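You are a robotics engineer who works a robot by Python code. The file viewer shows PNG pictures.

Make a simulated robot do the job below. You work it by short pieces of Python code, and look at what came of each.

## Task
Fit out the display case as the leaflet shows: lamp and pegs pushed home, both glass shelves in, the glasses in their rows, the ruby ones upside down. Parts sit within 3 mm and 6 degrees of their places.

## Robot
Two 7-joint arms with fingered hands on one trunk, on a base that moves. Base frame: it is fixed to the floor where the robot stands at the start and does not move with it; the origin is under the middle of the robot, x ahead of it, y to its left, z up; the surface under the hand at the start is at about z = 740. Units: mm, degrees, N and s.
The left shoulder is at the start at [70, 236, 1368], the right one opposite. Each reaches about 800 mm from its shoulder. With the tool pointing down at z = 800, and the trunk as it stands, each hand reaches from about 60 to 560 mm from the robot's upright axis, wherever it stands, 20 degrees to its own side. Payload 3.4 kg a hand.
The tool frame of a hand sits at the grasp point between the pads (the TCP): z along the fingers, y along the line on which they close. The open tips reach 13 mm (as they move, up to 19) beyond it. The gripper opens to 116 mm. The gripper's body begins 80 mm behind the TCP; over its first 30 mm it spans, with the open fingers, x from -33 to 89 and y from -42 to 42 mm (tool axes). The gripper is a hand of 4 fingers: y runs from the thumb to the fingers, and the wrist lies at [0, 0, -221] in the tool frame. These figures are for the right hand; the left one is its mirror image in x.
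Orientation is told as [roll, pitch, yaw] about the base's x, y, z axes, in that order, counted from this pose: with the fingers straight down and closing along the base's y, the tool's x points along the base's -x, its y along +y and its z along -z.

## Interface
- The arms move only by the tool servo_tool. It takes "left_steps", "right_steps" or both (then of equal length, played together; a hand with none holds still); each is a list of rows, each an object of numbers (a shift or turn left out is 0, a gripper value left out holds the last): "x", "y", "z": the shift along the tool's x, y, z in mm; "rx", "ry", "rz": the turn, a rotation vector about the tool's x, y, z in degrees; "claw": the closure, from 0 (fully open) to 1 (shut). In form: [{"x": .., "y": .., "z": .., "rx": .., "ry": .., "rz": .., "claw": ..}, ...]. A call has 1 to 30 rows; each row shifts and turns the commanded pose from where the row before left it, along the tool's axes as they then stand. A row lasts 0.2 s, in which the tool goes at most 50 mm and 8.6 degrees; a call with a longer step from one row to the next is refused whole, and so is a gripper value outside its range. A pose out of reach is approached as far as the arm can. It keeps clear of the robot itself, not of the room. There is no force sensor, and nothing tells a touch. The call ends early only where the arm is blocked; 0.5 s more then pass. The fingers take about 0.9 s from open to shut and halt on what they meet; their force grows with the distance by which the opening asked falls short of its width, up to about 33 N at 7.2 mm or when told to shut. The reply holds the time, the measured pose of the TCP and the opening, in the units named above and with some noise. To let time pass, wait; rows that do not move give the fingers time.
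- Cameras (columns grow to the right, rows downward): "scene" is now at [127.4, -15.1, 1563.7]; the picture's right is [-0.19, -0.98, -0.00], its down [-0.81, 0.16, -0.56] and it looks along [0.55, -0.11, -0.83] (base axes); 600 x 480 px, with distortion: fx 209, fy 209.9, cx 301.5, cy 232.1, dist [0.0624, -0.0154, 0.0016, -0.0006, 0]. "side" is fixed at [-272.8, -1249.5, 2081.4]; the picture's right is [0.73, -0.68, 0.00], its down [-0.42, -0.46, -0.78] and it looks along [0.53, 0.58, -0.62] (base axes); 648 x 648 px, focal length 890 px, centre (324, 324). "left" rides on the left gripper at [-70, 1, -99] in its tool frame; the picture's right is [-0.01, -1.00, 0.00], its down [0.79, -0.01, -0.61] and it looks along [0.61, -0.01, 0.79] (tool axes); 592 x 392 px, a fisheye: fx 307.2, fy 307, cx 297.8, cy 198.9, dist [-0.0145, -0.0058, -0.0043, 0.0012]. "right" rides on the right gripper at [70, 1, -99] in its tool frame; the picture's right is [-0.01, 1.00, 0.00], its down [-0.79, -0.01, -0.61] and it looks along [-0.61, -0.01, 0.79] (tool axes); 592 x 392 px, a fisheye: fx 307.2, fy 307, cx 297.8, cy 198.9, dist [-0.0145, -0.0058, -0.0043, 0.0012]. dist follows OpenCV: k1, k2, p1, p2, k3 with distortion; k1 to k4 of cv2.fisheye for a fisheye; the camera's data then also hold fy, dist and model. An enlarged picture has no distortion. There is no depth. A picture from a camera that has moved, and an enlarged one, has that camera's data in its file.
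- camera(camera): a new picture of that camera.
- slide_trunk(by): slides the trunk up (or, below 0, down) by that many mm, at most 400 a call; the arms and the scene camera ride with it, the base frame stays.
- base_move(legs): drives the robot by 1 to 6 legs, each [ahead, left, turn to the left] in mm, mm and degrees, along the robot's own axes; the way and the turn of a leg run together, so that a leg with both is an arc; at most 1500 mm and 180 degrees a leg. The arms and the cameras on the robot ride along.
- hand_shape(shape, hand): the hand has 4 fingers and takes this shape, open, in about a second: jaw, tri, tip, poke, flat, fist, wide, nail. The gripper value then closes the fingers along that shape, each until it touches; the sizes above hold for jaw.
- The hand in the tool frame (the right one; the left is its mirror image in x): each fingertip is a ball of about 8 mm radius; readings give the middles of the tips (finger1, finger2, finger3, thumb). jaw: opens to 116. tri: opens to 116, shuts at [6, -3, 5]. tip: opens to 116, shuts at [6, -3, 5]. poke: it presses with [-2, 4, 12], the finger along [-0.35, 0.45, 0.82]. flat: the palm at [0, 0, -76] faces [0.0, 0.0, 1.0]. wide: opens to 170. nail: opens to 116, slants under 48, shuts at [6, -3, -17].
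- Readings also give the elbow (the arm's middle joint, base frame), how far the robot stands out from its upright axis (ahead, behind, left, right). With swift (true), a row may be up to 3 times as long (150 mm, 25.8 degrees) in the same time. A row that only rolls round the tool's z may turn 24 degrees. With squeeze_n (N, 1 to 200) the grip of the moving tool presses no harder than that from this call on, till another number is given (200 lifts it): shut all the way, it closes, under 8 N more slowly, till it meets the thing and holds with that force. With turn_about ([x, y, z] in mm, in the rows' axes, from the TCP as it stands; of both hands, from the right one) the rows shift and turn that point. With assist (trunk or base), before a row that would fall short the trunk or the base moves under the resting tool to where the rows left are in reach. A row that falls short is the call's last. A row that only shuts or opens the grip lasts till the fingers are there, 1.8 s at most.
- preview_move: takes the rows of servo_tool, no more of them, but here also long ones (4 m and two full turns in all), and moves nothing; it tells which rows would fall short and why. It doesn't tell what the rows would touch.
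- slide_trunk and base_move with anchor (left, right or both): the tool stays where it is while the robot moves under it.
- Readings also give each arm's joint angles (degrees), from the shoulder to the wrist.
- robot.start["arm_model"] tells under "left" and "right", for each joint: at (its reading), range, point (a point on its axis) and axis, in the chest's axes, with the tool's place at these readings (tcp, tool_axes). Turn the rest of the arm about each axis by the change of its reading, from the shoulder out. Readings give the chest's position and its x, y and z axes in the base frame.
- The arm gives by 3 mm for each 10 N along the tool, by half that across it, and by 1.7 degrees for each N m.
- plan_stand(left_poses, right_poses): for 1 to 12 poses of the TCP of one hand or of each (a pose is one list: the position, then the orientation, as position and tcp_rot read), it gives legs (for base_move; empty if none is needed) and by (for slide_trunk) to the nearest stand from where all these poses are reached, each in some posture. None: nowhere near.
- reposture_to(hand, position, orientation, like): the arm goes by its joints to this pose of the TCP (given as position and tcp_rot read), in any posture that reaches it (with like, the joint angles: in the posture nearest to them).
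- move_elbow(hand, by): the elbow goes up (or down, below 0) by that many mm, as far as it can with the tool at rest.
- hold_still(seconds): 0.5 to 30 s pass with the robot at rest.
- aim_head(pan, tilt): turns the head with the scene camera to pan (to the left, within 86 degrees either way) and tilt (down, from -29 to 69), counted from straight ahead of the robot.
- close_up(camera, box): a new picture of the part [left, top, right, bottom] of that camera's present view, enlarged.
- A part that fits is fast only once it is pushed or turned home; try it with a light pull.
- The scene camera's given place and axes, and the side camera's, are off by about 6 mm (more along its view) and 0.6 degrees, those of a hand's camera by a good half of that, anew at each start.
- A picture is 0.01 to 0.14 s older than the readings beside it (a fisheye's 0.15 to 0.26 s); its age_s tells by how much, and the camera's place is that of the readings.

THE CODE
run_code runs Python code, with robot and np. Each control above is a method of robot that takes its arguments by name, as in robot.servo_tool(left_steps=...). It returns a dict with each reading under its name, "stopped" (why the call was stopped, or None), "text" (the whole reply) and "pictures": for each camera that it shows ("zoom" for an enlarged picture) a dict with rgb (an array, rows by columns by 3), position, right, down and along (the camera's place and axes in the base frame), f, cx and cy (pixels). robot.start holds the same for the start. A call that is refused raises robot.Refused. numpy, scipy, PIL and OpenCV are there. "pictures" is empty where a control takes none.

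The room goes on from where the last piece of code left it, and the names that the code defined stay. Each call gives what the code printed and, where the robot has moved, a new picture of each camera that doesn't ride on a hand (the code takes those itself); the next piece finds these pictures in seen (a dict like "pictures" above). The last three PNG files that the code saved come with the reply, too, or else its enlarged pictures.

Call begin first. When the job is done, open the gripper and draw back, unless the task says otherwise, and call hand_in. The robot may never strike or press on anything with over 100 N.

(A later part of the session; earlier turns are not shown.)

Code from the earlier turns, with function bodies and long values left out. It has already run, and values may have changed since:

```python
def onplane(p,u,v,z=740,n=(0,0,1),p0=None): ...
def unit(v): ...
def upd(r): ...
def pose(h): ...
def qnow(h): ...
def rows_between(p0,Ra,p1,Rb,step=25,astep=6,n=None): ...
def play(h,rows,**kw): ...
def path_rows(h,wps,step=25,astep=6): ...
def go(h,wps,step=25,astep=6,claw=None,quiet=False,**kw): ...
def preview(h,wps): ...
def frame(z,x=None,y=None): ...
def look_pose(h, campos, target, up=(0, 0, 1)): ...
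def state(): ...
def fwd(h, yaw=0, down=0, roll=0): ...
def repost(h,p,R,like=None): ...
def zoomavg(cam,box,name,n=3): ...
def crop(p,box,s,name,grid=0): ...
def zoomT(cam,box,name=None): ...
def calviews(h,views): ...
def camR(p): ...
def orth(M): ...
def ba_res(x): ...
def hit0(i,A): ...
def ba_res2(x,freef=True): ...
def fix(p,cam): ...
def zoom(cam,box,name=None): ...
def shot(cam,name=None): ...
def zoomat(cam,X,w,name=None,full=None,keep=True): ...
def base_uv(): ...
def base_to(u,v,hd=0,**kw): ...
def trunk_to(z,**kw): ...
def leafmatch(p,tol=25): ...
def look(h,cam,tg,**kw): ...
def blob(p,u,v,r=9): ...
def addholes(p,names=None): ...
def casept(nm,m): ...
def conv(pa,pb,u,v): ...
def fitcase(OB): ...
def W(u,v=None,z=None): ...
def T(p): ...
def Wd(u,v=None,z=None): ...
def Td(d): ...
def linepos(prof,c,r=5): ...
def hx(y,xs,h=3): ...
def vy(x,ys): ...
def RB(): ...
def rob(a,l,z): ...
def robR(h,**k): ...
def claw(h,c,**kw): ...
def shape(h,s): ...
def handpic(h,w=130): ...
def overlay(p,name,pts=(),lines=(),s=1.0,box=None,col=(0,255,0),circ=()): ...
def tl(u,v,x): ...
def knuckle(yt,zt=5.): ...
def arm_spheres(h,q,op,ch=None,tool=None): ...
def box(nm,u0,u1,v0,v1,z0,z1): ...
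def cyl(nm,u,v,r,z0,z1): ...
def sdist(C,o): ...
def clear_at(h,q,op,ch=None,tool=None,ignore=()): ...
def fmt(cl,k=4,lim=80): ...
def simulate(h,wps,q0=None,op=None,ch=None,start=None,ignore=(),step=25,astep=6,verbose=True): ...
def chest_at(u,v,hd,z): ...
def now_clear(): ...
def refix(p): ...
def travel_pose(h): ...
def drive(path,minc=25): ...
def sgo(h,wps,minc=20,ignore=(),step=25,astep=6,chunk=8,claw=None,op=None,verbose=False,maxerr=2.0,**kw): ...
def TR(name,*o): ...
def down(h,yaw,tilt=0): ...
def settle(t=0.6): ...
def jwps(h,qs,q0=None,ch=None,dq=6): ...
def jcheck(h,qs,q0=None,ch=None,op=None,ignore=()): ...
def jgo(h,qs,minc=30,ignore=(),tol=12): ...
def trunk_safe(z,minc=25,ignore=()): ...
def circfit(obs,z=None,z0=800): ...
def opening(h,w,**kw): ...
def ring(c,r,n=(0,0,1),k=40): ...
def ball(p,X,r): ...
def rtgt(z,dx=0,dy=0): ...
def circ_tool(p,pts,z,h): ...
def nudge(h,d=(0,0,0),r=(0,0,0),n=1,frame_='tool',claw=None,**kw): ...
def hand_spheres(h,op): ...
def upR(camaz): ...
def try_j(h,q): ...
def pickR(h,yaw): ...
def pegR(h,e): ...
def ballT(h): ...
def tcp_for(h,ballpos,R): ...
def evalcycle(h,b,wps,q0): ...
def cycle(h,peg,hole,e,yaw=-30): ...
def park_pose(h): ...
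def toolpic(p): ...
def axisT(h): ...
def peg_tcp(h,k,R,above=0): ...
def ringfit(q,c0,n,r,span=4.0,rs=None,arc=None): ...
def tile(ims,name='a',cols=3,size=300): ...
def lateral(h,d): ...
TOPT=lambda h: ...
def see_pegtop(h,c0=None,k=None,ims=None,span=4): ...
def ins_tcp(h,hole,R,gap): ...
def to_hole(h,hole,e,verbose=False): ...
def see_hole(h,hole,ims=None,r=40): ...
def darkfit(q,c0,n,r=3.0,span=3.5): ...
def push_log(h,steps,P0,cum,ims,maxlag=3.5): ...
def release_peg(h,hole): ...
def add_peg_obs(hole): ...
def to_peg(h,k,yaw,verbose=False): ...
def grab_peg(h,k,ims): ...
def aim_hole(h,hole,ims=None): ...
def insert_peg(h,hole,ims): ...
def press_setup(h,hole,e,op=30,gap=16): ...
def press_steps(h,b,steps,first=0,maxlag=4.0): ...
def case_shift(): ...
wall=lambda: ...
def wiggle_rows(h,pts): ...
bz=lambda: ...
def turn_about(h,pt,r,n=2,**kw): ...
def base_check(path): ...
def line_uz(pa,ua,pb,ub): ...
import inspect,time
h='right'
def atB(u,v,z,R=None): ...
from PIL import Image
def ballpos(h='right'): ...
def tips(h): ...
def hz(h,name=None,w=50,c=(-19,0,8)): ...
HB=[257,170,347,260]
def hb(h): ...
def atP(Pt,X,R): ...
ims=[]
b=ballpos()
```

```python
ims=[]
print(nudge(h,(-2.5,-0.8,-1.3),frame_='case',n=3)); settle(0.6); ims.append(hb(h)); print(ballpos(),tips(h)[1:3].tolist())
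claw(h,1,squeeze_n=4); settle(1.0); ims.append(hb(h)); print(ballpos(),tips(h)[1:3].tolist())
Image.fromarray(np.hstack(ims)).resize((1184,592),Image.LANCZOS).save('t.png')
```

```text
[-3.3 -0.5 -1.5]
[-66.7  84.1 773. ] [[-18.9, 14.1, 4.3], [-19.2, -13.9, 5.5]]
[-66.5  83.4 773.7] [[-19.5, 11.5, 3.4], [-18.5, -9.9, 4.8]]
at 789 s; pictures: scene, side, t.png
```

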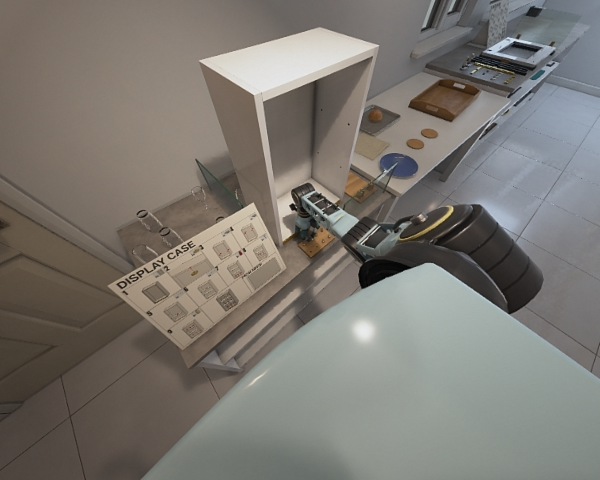

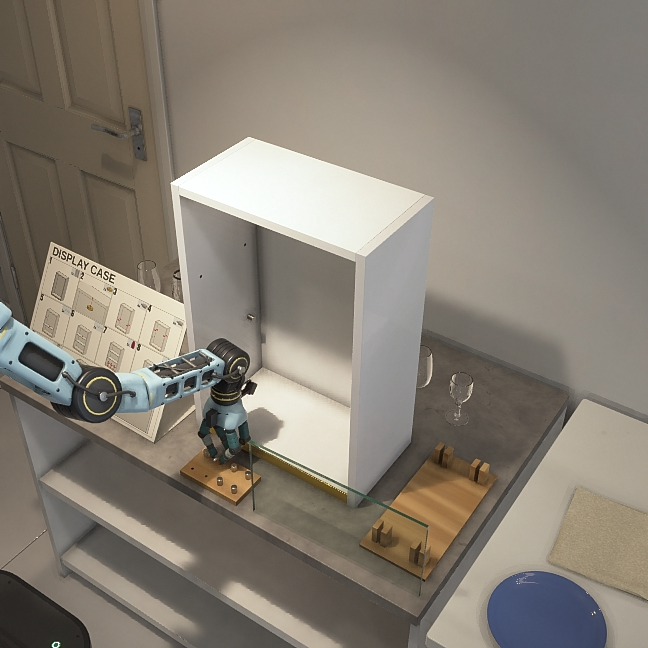

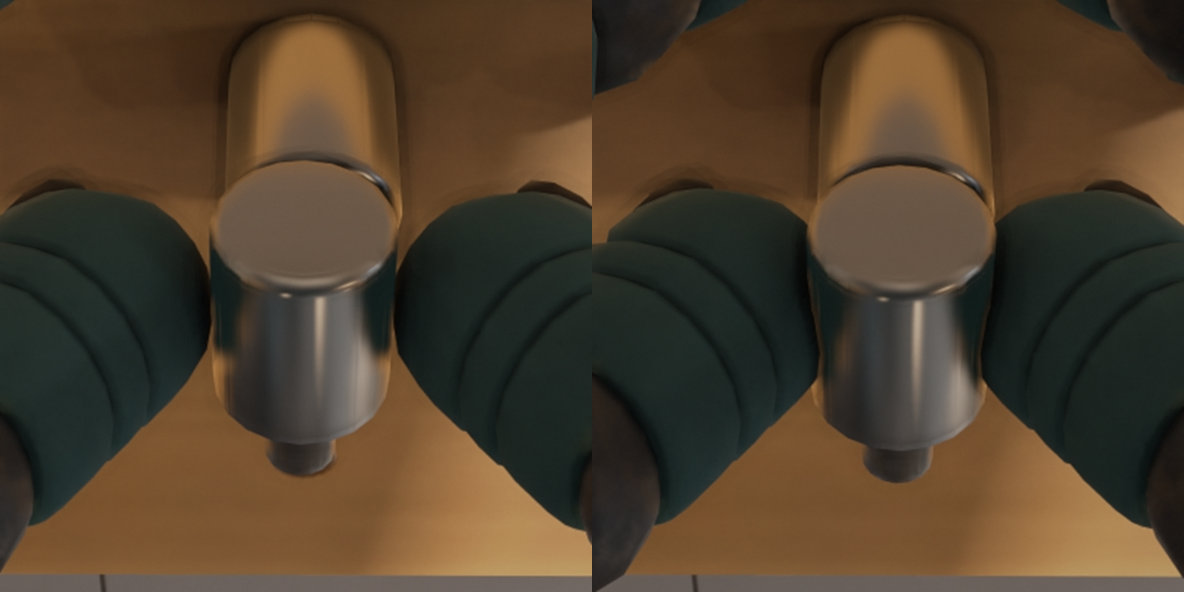

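```python
ims=[hb(h)]
print(nudge(h,(0,0,25),frame_='case',n=8)); settle(0.6); ims.append(hb(h))
Image.fromarray(np.hstack(ims)).resize((1184,592),Image.LANCZOS).save('t.png')
for yaw in (-15,0,10):
    print('yaw',yaw)
    wps=[atB(-85,100,815,down(h,0,-7)),atB(-107,110,815,fwd(h,yaw/2,65)),atB(-107,118,815,fwd(h,yaw,35)),atB(-107,118,810,fwd(h,yaw,7)),atB(-107.4,118.6,762,fwd(h,yaw,7))]
    r=simulate(h,wps)
```

```text
[-1.2 -0.5 25.1]
yaw -15
  sim [-65.5 100.  817.6] ikerr 0.0 dq 6 [ 16.  24.  -3.  71.  24. -94.  85.] elb [-338.  138. 1080.] | caseF/tip 40, caseL/wrist 40, pegboard/tip 41, table/tip 51
  sim [-92.  108.  827.6] ikerr 0.0 dq 8 [-18.  20.  10. 105.  20. -64.  94.] elb [-486.  152. 1061.] | caseL/wrist 52, pegboard/tip 52, caseF/tip 57, table/tip 63
  sim [-100.4  116.2  833.4] ikerr 0.0 dq 8 [-32.   3.  13. 105.   3. -20.  98.] elb [-554.  228. 1067.] | pegboard/tip 53, table/tip 64
  sim [-109.6  118.7  829.5] ikerr 0.0 dq 10 [-28.  -2.  15.  81.  -0.  29.  95.] elb [-537.  250. 1059.] | pegboard/dist 48, table/dist 59
  sim [-110.   119.3  781.5] ikerr 0.0 dq 10 [-20.  -1.  15.  63.  -0.  39.  95.] elb [-500.  243. 1047.] | pegboard/dist 0, table/dist 11, leaf/knuckle 71
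yaw 0
  sim [-65.5 100.  817.6] ikerr 0.0 dq 6 [ 16.  24.  -3.  71.  24. -94.  85.] elb [-338.  138. 1080.] | caseF/tip 40, caseL/wrist 40, pegboard/tip 41, table/tip 51
  sim [-91.9 110.  827.6] ikerr 0.0 dq 8 [-19.  21.  10. 104.  25. -63.  85.] elb [-486.  143. 1065.] | pegboard/tip 52, caseL/wrist 52, caseF/tip 57, table/tip 63
  sim [-100.2  118.   833.4] ikerr 0.0 dq 9 [-35.  19.  10. 103.  38. -16.  72.] elb [-557.  154. 1087.] | pegboard/tip 53, table/tip 64
  sim [-109.6  118.   829.5] ikerr 0.0 dq 13 [-29.  32. -14.  77.  41.  40.  82.] elb [-520.  108. 1094.] | pegboard/dist 48, table/dist 59
  sim [-110.   118.6  781.5] ikerr 0.0 dq 10 [-18.  28. -21.  59.  36.  48.  88.] elb [-483.  127. 1072.] | pegboard/dist 0, table/dist 11
yaw 10
  sim [-65.5 100.  817.6] ikerr 0.0 dq 6 [ 16.  24.  -3.  71.  24. -94.  85.] elb [-338.  138. 1080.] | caseF/tip 40, caseL/wrist 40, pegboard/tip 41, table/tip 51
  sim [-92.  111.3 827.6] ikerr 0.0 dq 8 [-19.  23.  10. 103.  29. -63.  80.] elb [-486.  138. 1067.] | pegboard/tip 52, caseL/knuckle 52, caseF/tip 57, table/tip 63
  sim [-100.3  119.2  833.4] ikerr 0.0 dq 15 [-35.  29.   7.  99.  70. -15.  45.] elb [-547.  110. 1105.] | pegboard/tip 53, table/tip 64
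  sim [-109.6  117.5  829.5] ikerr 0.0 dq 36 [-22.   2.  30.  73. 126. -51. -39.] elb [-510.  225. 1051.] | pegboard/dist 48, table/dist 59
  sim [-110.   118.1  781.5] ikerr 0.0 dq 11 [-12.   4.  33.  53. 129. -58. -50.] elb [-468.  214. 1043.] | pegboard/dist 0, table/dist 11
at 792 s; pictures: scene, side, t.png
```

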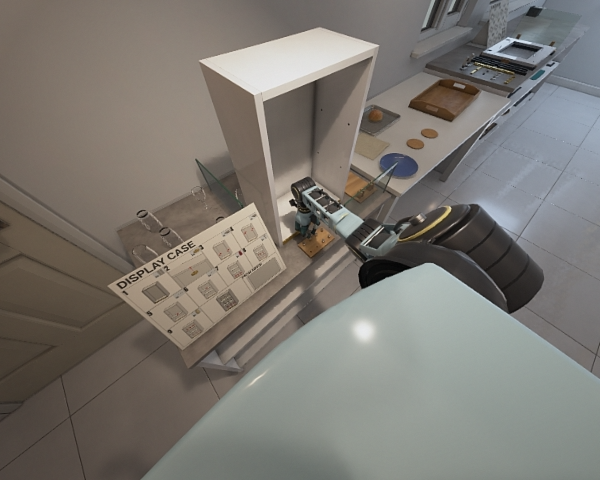

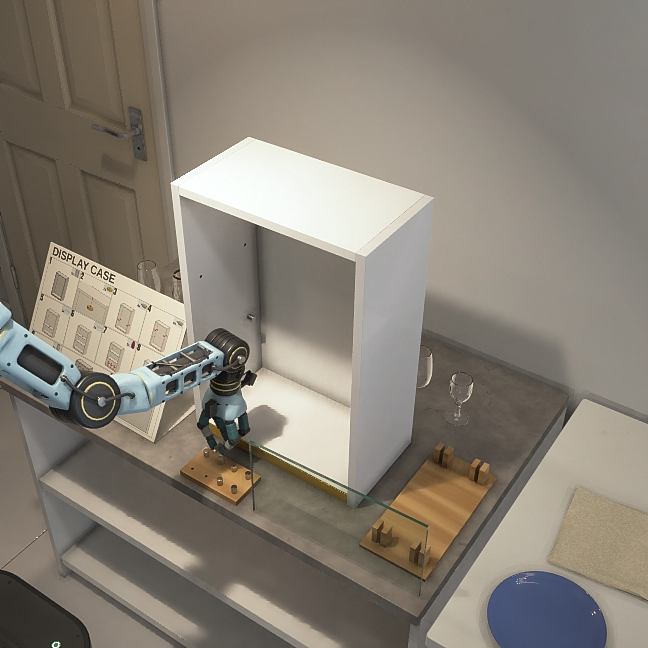

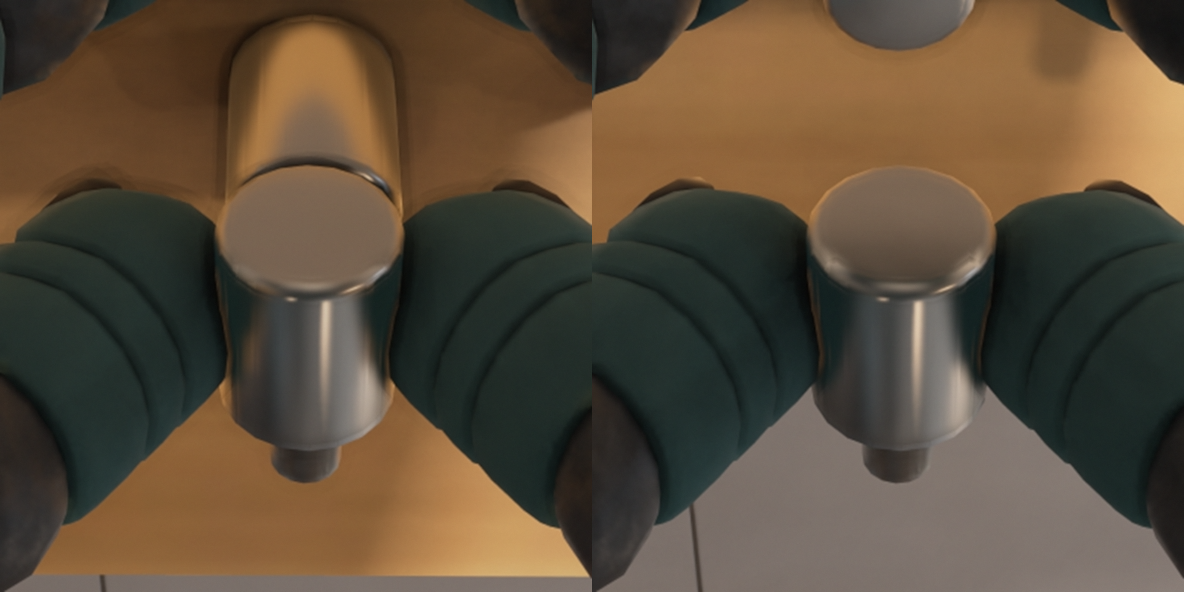

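```python
ims=[hb(h)]
for w in [atB(-85,100,812,down(h,0,-7)),atB(-100,110,812,fwd(h,-2,65)),atB(-100,118,812,fwd(h,-5,35)),atB(-100,118,805,fwd(h,-5,7))]:
    sgo(h,[w],minc=20,step=6,astep=2.5,chunk=30); settle(0.5); ims.append(hb(h)); print(tips(h)[1:3].tolist())
Image.fromarray(np.hstack(ims)).resize((1850,370),Image.LANCZOS).save('t.png')
p=shot('right','r0')
```

```text
right at [-65.6  99.2 815.1] err [-0.1 -0.8  0.5] [ 0.1 -0.2  0. ] op 1.2 elb [-338.  134. 1079.] q [ 15.  24.  -3.  71.  23. -93.  85.] | caseL/wrist 42, pegboard/tip 46, caseF/tip 51
[[-19.5, 11.5, 3.4], [-18.5, -9.9, 4.8]]
right at [-86.2 110.1 824.9] err [-1.2  0.6  0.3] [-0.4  0.3  0. ] op 1.2 elb [-479.  141. 1064.] q [-17.  21.   9. 103.  23. -64.  88.] | pegboard/tip 51
[[-19.5, 11.5, 3.4], [-18.5, -9.9, 4.8]]
right at [-91.8 117.3 830.9] err [ 1.4 -0.1  0.5] [ 0.  -0.1 -0.1] op 1.2 elb [-553.  178. 1079.] q [-33.  13.  11. 103.  25. -17.  82.] | pegboard/tip 51
[[-19.5, 11.5, 3.4], [-18.5, -9.9, 4.8]]
right at [-102.5  118.5  823.7] err [ 0.1  0.2 -0.8] [-0.   0.2 -0. ] op 1.2 elb [-533.  159. 1072.] q [-28.  20.  -3.  77.  26.  35.  86.] | pegboard/dist 42, table/dist 53
[[-19.5, 11.5, 3.4], [-18.5, -9.9, 4.8]]
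at 805 s; pictures: scene, side, t.png, r0.png
```

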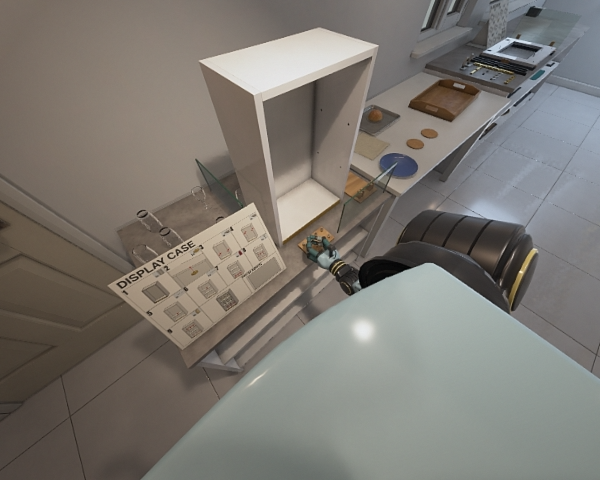

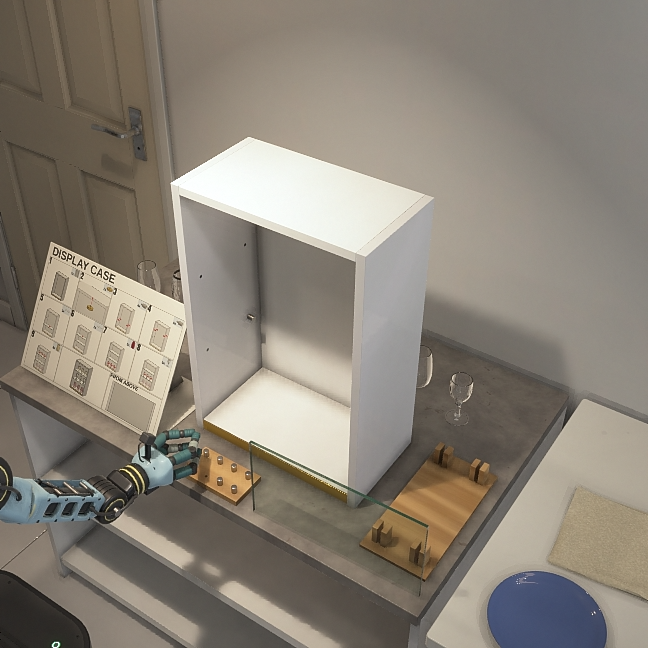

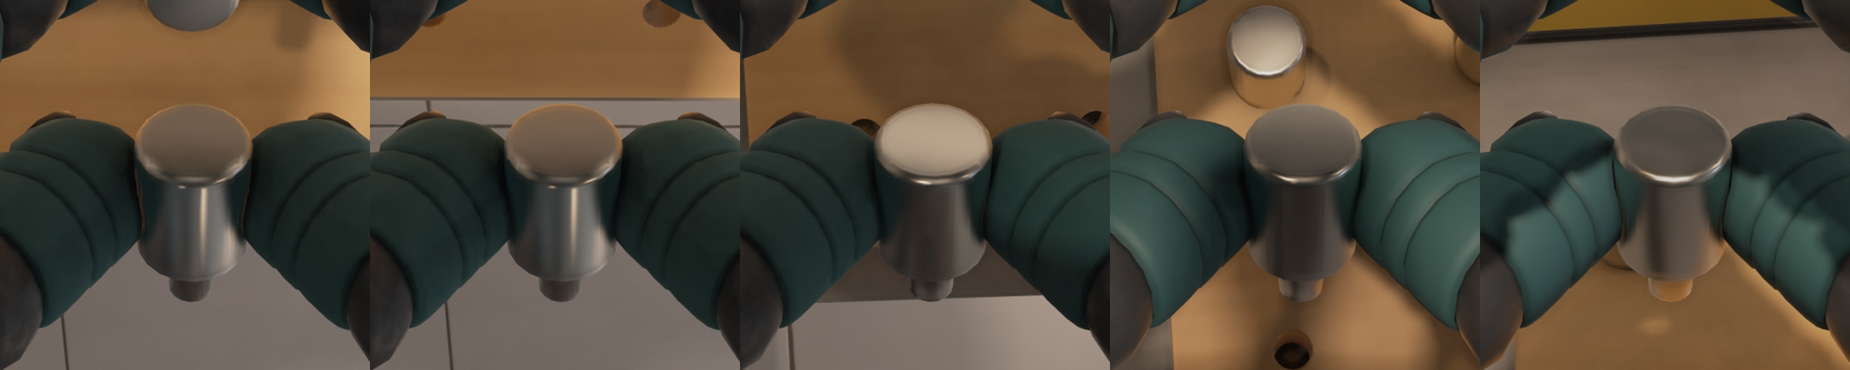

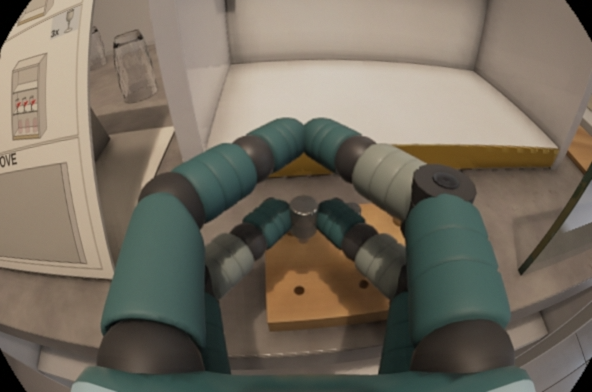

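```python
zh=zoom(h,HB); tp=toolpic(zh)
ax7=np.array([-np.cos(np.radians(7)),0,np.sin(np.radians(7))])
B=np.array([-19,0.8,4.1])
e=onplane(tp,308,233,n=ax7,p0=B-6.8*ax7); tip=onplane(tp,305,455,n=ax7,p0=B+14.8*ax7)
print(e,tip,unit(tip-e),ax7)
Hh=onplane(p,299,290,z=753); print(T(Hh))
TIP=e+ax7*22.6
Rr=fwd(h,-5,7)
sgo(h,[atP(TIP,(T(Hh)[0],T(Hh)[1],761),Rr)],minc=3,step=5,chunk=30); settle(0.6)
zb=zoom(h,[262,185,342,265],'z0')
P,Rn=pose(h); print(T(P+Rn@TIP))
```

```text
[-12.2   0.6   3.6] [-33.7   0.6   5.6] [-1.  -0.   0.1] [-1.   0.   0.1]
[-105.8  119.1  753. ]
right at [-108.8  120.   796. ] err [-1.   0.1 -0.2] [-0.   0.2 -0. ] op 1.2 elb [-512.  161. 1066.] q [-24.  19.  -6.  67.  25.  40.  88.] | pegboard/dist 15, table/dist 26
[-106.9  119.3  760.8]
at 808 s; pictures: scene, side, z0.png
```

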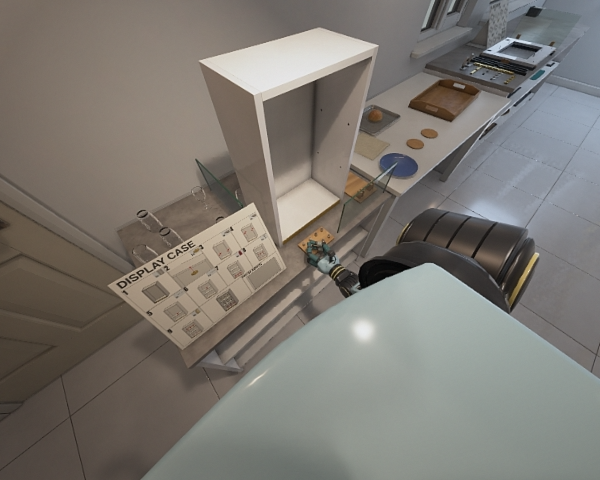

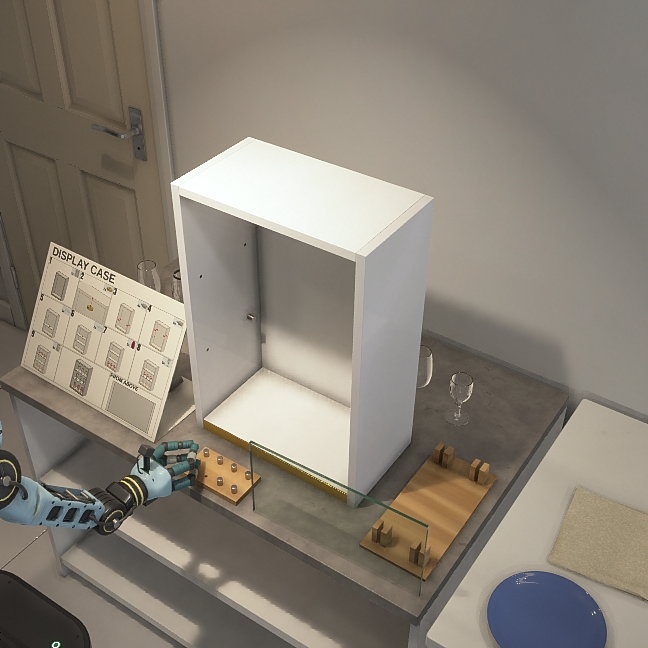

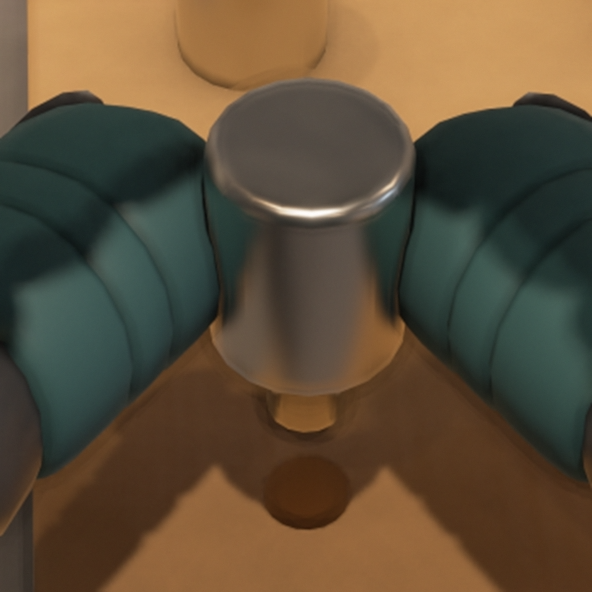

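```python
Hh=onplane(zb,306,492,z=753); P,Rn=pose(h)
tp=toolpic(zb)
# relative in the picture's own frame
Ht=tp['position']+ (Rn.T@(Hh-zb['position']))
d=Td(Rn@(Ht-TIP)); print(T(Hh),d)
ims=[]
print(nudge(h,(d[0],d[1],-4),frame_='case',n=3)); settle(0.6)
BX=[262,185,342,265]
ims.append(zoom(h,BX)['rgb']); print(ballpos())
for i in range(2):
    nudge(h,(0,0,-2.2),frame_='case',n=3); settle(0.6); ims.append(zoom(h,BX)['rgb']); print(ballpos(),tips(h)[1:3].tolist())
Image.fromarray(np.hstack(ims)).save('t.png')
```

```text
[-107.9  118.9  753. ] [-1.3 -0.  -7.7]
[-0.5 -0.4 -4.8]
[-107.8  118.7  771.7]
[-108.2  117.2  769.9] [[-19.5, 11.5, 3.4], [-18.5, -9.9, 4.8]]
[-108.1  117.6  769.9] [[-19.5, 11.5, 3.4], [-18.5, -9.9, 4.8]]
at 812 s; pictures: scene, side, t.png
```

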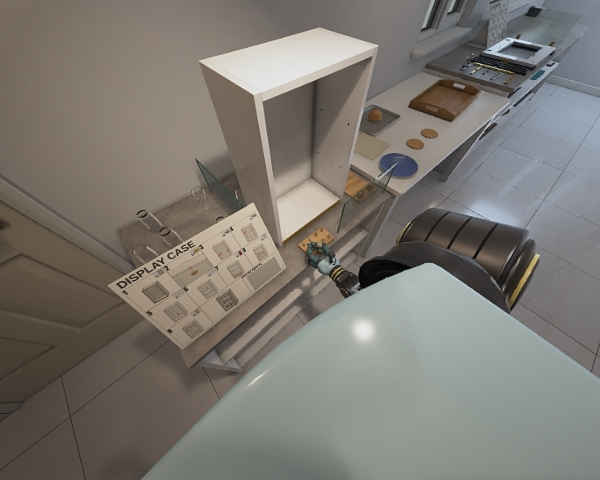

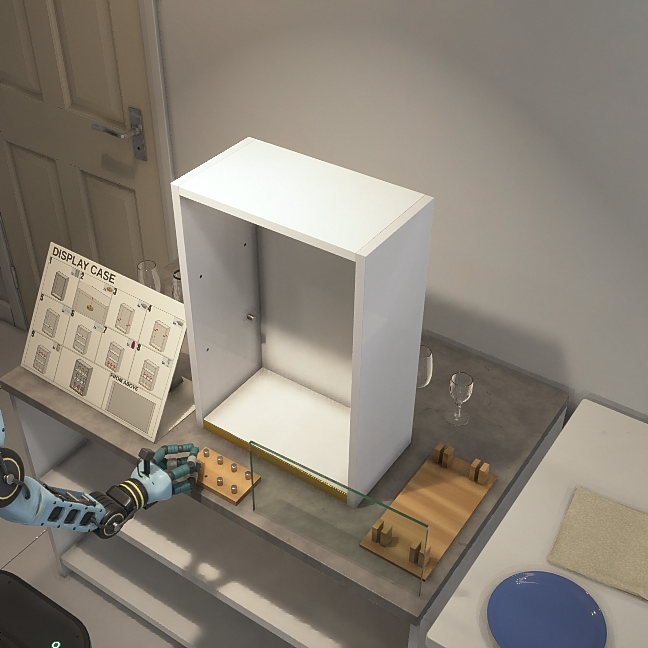

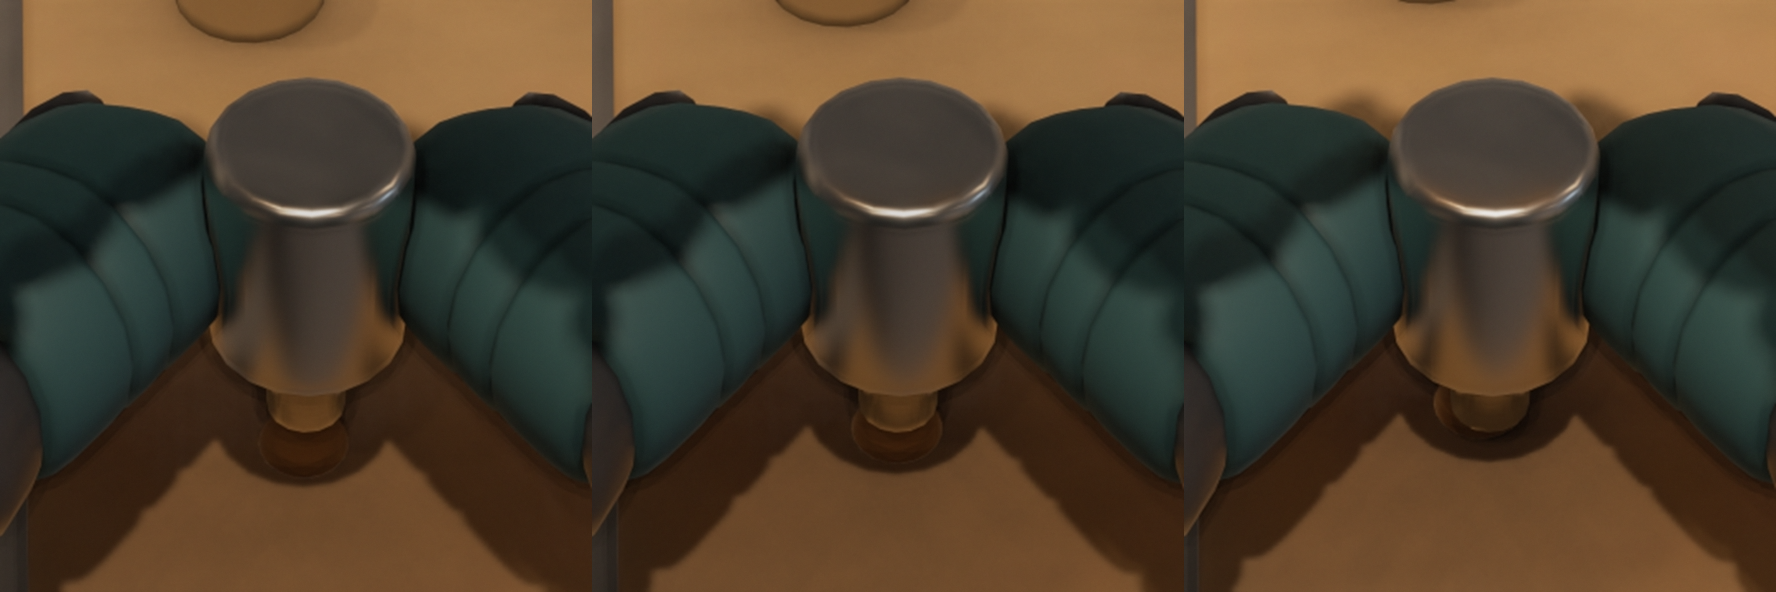

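```python
ims=[]
nudge(h,(0,0.8,-1.5),frame_='case',n=3); settle(0.6); ims.append(zoom(h,BX)['rgb']); print(ballpos(),tips(h)[1:3].tolist())
for i in range(2):
    nudge(h,(0,0,-1.8),frame_='case',n=3); settle(0.6); ims.append(zoom(h,BX)['rgb']); print(ballpos(),tips(h)[1:3].tolist())
Image.fromarray(np.hstack(ims)).save('t.png')
```

```text
[-108.5  119.1  767.7] [[-19.5, 11.5, 3.4], [-18.5, -9.9, 4.8]]
[-106.6  119.9  765.2] [[-19.5, 11.5, 3.4], [-18.5, -9.9, 4.8]]
[-108.5  120.3  762.9] [[-19.5, 11.5, 3.4], [-18.5, -9.9, 4.8]]
at 817 s; pictures: scene, side, t.png
```

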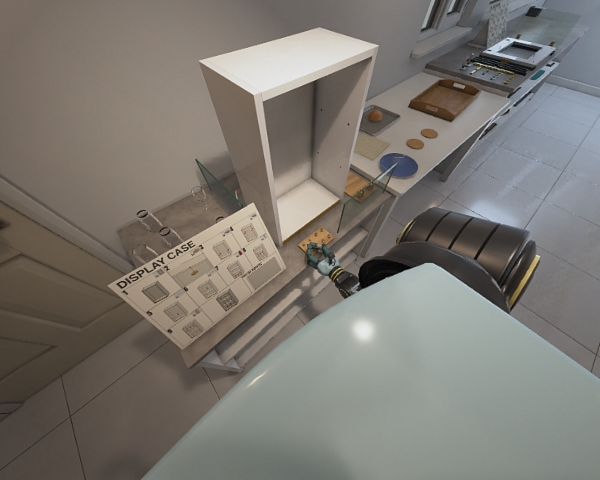

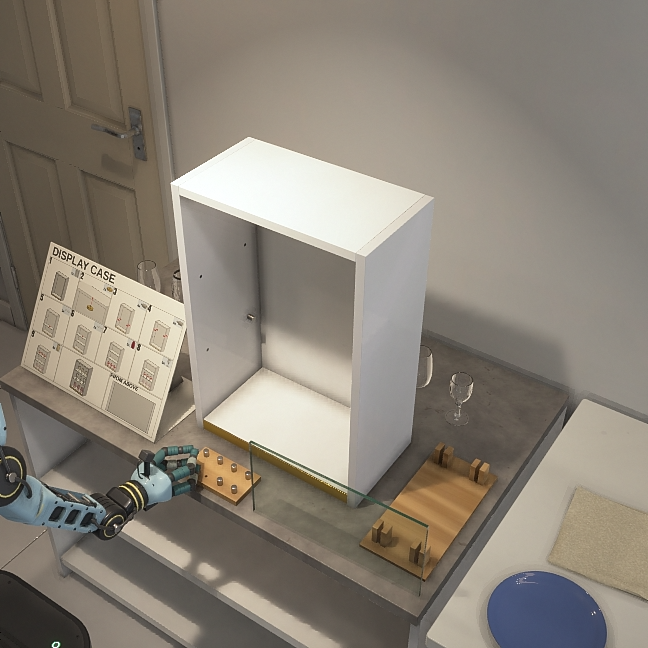

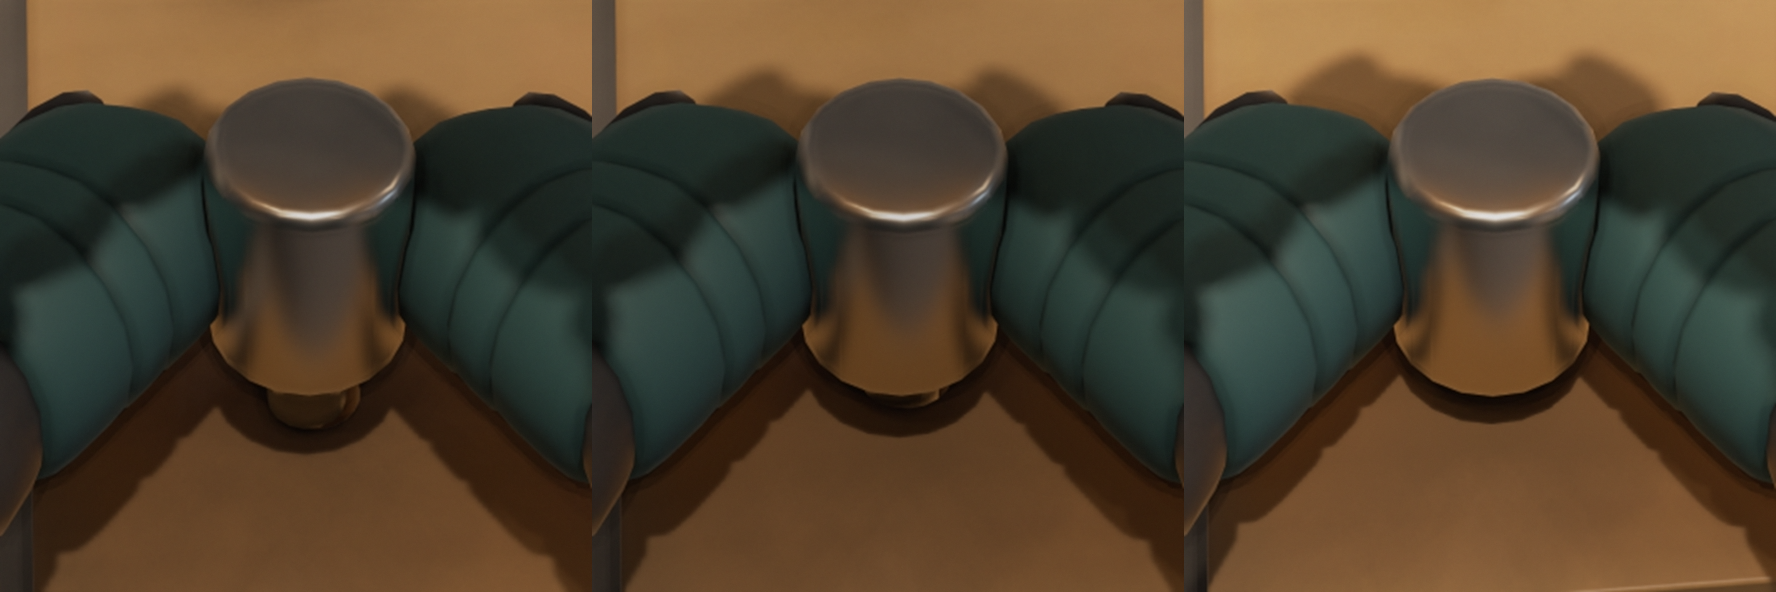

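```python
ims=[]
nudge(h,(0,-0.3,-1.2),frame_='case',n=2); settle(0.4); ims.append(zoom(h,BX)['rgb'])
opening(h,14); opening(h,26,squeeze_n=8); settle(0.5); ims.append(zoom(h,BX)['rgb'])
nudge(h,(-8,0,10),frame_='case',n=4); nudge(h,(-25,0,25),frame_='case',n=4); settle(0.5)
ims.append(zoomat(h,W(-107.4,118.6,762),50)['rgb'])
Image.fromarray(np.hstack(ims)).save('t.png')
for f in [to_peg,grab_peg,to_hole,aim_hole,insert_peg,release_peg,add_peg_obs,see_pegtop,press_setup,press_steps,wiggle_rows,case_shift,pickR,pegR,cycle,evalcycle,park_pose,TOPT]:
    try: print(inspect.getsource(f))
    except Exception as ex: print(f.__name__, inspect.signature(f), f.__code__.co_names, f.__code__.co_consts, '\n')
```

```text
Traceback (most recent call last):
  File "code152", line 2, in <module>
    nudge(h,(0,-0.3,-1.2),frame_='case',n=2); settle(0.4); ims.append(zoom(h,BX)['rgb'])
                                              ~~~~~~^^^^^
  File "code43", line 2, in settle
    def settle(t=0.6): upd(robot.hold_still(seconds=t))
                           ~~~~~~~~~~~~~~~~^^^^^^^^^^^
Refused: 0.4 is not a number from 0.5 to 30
at 818 s; pictures: scene, side
```

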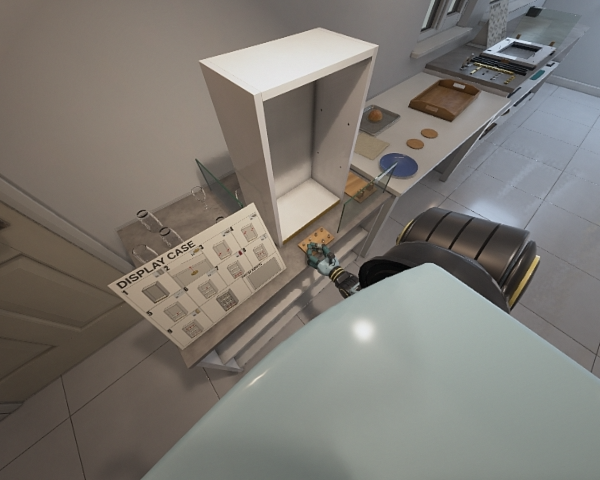

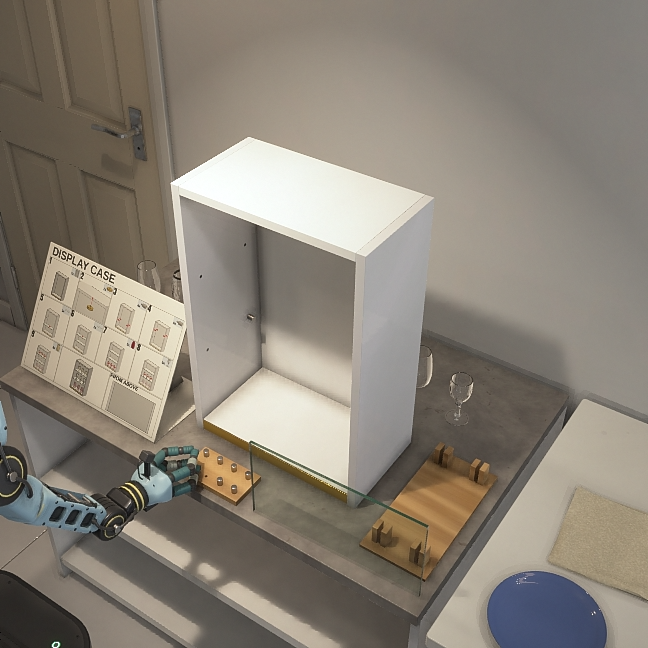

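```python
ims=[]
settle(0.5); ims.append(zoom(h,BX)['rgb'])
opening(h,14); opening(h,26,squeeze_n=8); settle(0.5); ims.append(zoom(h,BX)['rgb'])
nudge(h,(-8,0,10),frame_='case',n=4); nudge(h,(-25,0,25),frame_='case',n=4); settle(0.5)
ims.append(zoomat(h,W(-107.4,118.6,762),50)['rgb'])
Image.fromarray(np.hstack(ims)).save('t.png')
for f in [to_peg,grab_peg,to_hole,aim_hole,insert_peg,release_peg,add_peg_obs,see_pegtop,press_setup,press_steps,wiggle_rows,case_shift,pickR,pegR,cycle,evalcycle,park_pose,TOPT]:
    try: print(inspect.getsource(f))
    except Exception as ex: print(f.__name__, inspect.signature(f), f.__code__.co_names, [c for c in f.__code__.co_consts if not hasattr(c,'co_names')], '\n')
```

```text
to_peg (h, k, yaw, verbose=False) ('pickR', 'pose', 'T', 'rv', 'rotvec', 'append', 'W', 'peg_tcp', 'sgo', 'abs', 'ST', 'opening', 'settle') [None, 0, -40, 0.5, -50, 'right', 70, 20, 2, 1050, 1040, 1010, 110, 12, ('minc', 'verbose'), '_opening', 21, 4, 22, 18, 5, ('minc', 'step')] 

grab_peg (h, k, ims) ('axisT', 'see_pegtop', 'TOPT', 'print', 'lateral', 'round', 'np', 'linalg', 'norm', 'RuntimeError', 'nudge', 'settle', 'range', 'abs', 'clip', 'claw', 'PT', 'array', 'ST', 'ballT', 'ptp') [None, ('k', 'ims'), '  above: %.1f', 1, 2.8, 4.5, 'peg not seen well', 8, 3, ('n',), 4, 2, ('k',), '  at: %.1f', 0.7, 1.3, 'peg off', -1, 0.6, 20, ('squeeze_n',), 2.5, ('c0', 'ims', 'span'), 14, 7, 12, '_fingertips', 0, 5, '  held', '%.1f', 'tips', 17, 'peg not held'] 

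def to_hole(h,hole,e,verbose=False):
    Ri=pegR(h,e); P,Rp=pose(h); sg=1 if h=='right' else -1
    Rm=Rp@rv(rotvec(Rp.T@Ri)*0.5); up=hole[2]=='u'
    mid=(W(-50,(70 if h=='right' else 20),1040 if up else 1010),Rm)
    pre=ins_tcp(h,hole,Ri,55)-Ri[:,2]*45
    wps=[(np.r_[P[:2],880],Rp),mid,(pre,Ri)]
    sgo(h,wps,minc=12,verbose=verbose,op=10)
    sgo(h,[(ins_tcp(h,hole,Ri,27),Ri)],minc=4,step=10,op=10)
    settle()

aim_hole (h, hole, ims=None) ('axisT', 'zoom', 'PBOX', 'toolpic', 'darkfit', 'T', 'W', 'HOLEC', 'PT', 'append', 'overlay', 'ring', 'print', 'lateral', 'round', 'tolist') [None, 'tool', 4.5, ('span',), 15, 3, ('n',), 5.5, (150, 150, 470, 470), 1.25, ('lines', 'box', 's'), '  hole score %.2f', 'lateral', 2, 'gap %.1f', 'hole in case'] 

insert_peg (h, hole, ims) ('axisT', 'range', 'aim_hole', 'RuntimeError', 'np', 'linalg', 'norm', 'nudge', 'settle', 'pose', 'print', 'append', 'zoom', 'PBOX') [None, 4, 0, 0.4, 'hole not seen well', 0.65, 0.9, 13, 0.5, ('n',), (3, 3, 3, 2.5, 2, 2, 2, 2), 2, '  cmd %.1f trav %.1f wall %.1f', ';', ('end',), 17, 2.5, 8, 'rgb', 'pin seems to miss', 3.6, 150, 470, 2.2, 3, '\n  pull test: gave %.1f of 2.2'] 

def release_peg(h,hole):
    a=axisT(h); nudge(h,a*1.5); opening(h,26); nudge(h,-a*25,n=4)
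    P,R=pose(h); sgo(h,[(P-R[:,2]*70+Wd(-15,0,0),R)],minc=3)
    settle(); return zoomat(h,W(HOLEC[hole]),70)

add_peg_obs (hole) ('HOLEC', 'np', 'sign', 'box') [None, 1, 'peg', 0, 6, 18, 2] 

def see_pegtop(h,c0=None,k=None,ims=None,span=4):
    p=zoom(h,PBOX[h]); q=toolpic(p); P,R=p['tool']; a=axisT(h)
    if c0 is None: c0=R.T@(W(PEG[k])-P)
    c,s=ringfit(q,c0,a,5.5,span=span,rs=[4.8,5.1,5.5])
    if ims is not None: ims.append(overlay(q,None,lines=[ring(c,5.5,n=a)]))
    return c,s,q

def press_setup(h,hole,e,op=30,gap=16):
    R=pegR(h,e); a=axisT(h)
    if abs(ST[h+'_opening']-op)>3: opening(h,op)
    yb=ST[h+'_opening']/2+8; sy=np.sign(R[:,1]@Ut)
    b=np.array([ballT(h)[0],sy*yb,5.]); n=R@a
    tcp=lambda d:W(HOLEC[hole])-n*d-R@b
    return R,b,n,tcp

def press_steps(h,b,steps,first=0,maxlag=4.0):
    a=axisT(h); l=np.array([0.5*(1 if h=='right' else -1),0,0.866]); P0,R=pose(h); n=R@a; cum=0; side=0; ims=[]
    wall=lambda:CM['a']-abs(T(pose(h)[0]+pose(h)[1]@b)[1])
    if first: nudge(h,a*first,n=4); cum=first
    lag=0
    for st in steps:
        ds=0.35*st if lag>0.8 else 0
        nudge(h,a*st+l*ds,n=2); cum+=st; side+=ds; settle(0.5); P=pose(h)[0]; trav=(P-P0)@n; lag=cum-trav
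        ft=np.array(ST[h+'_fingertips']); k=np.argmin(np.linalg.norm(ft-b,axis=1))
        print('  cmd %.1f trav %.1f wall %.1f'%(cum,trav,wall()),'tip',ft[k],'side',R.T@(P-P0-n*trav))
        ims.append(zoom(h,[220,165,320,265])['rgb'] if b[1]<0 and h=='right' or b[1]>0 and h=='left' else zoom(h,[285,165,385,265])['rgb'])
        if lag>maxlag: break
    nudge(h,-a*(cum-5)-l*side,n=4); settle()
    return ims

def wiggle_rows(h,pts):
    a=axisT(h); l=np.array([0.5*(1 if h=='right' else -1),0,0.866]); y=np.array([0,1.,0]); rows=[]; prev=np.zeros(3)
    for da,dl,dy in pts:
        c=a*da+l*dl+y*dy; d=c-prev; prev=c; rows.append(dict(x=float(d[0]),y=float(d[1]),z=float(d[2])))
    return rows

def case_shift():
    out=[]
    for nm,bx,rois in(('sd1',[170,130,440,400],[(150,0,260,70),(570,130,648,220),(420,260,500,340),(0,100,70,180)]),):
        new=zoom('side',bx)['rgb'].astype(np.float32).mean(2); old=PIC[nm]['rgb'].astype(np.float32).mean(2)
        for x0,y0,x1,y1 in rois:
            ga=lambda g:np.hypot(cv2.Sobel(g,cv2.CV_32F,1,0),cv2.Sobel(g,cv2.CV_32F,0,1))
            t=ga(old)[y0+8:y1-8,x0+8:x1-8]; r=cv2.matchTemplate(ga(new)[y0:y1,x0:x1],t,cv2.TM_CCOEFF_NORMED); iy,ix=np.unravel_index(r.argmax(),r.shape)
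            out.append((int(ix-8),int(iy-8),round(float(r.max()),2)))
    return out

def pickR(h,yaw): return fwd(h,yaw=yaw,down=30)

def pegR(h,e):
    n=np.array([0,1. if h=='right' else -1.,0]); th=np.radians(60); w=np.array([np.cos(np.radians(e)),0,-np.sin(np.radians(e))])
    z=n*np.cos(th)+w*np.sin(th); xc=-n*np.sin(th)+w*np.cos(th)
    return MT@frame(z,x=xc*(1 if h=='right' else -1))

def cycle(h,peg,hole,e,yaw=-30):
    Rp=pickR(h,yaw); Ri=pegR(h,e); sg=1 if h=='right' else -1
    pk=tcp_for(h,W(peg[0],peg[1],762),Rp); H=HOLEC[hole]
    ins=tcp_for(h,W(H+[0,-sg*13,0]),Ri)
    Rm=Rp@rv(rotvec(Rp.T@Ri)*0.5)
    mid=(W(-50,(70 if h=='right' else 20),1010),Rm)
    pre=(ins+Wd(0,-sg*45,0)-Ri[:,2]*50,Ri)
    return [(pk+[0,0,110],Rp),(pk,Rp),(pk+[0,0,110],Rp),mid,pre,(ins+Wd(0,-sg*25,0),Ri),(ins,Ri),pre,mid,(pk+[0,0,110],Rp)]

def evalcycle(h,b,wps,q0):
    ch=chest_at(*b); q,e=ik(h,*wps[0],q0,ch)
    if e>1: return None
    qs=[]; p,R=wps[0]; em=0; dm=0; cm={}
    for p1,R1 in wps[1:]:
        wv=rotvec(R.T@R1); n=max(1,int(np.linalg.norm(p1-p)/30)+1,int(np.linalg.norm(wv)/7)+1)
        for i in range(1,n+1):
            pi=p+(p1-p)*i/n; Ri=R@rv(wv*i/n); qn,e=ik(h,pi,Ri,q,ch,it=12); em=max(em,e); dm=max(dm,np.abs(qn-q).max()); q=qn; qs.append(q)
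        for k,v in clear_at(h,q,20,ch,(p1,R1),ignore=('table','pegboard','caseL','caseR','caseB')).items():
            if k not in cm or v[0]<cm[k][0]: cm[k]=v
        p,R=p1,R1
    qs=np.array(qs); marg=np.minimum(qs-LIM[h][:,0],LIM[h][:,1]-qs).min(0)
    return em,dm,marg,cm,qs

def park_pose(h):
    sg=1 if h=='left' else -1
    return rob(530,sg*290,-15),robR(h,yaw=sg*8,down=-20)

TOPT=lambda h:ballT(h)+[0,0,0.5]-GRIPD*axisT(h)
at 823 s; pictures: scene, side, t.png
```

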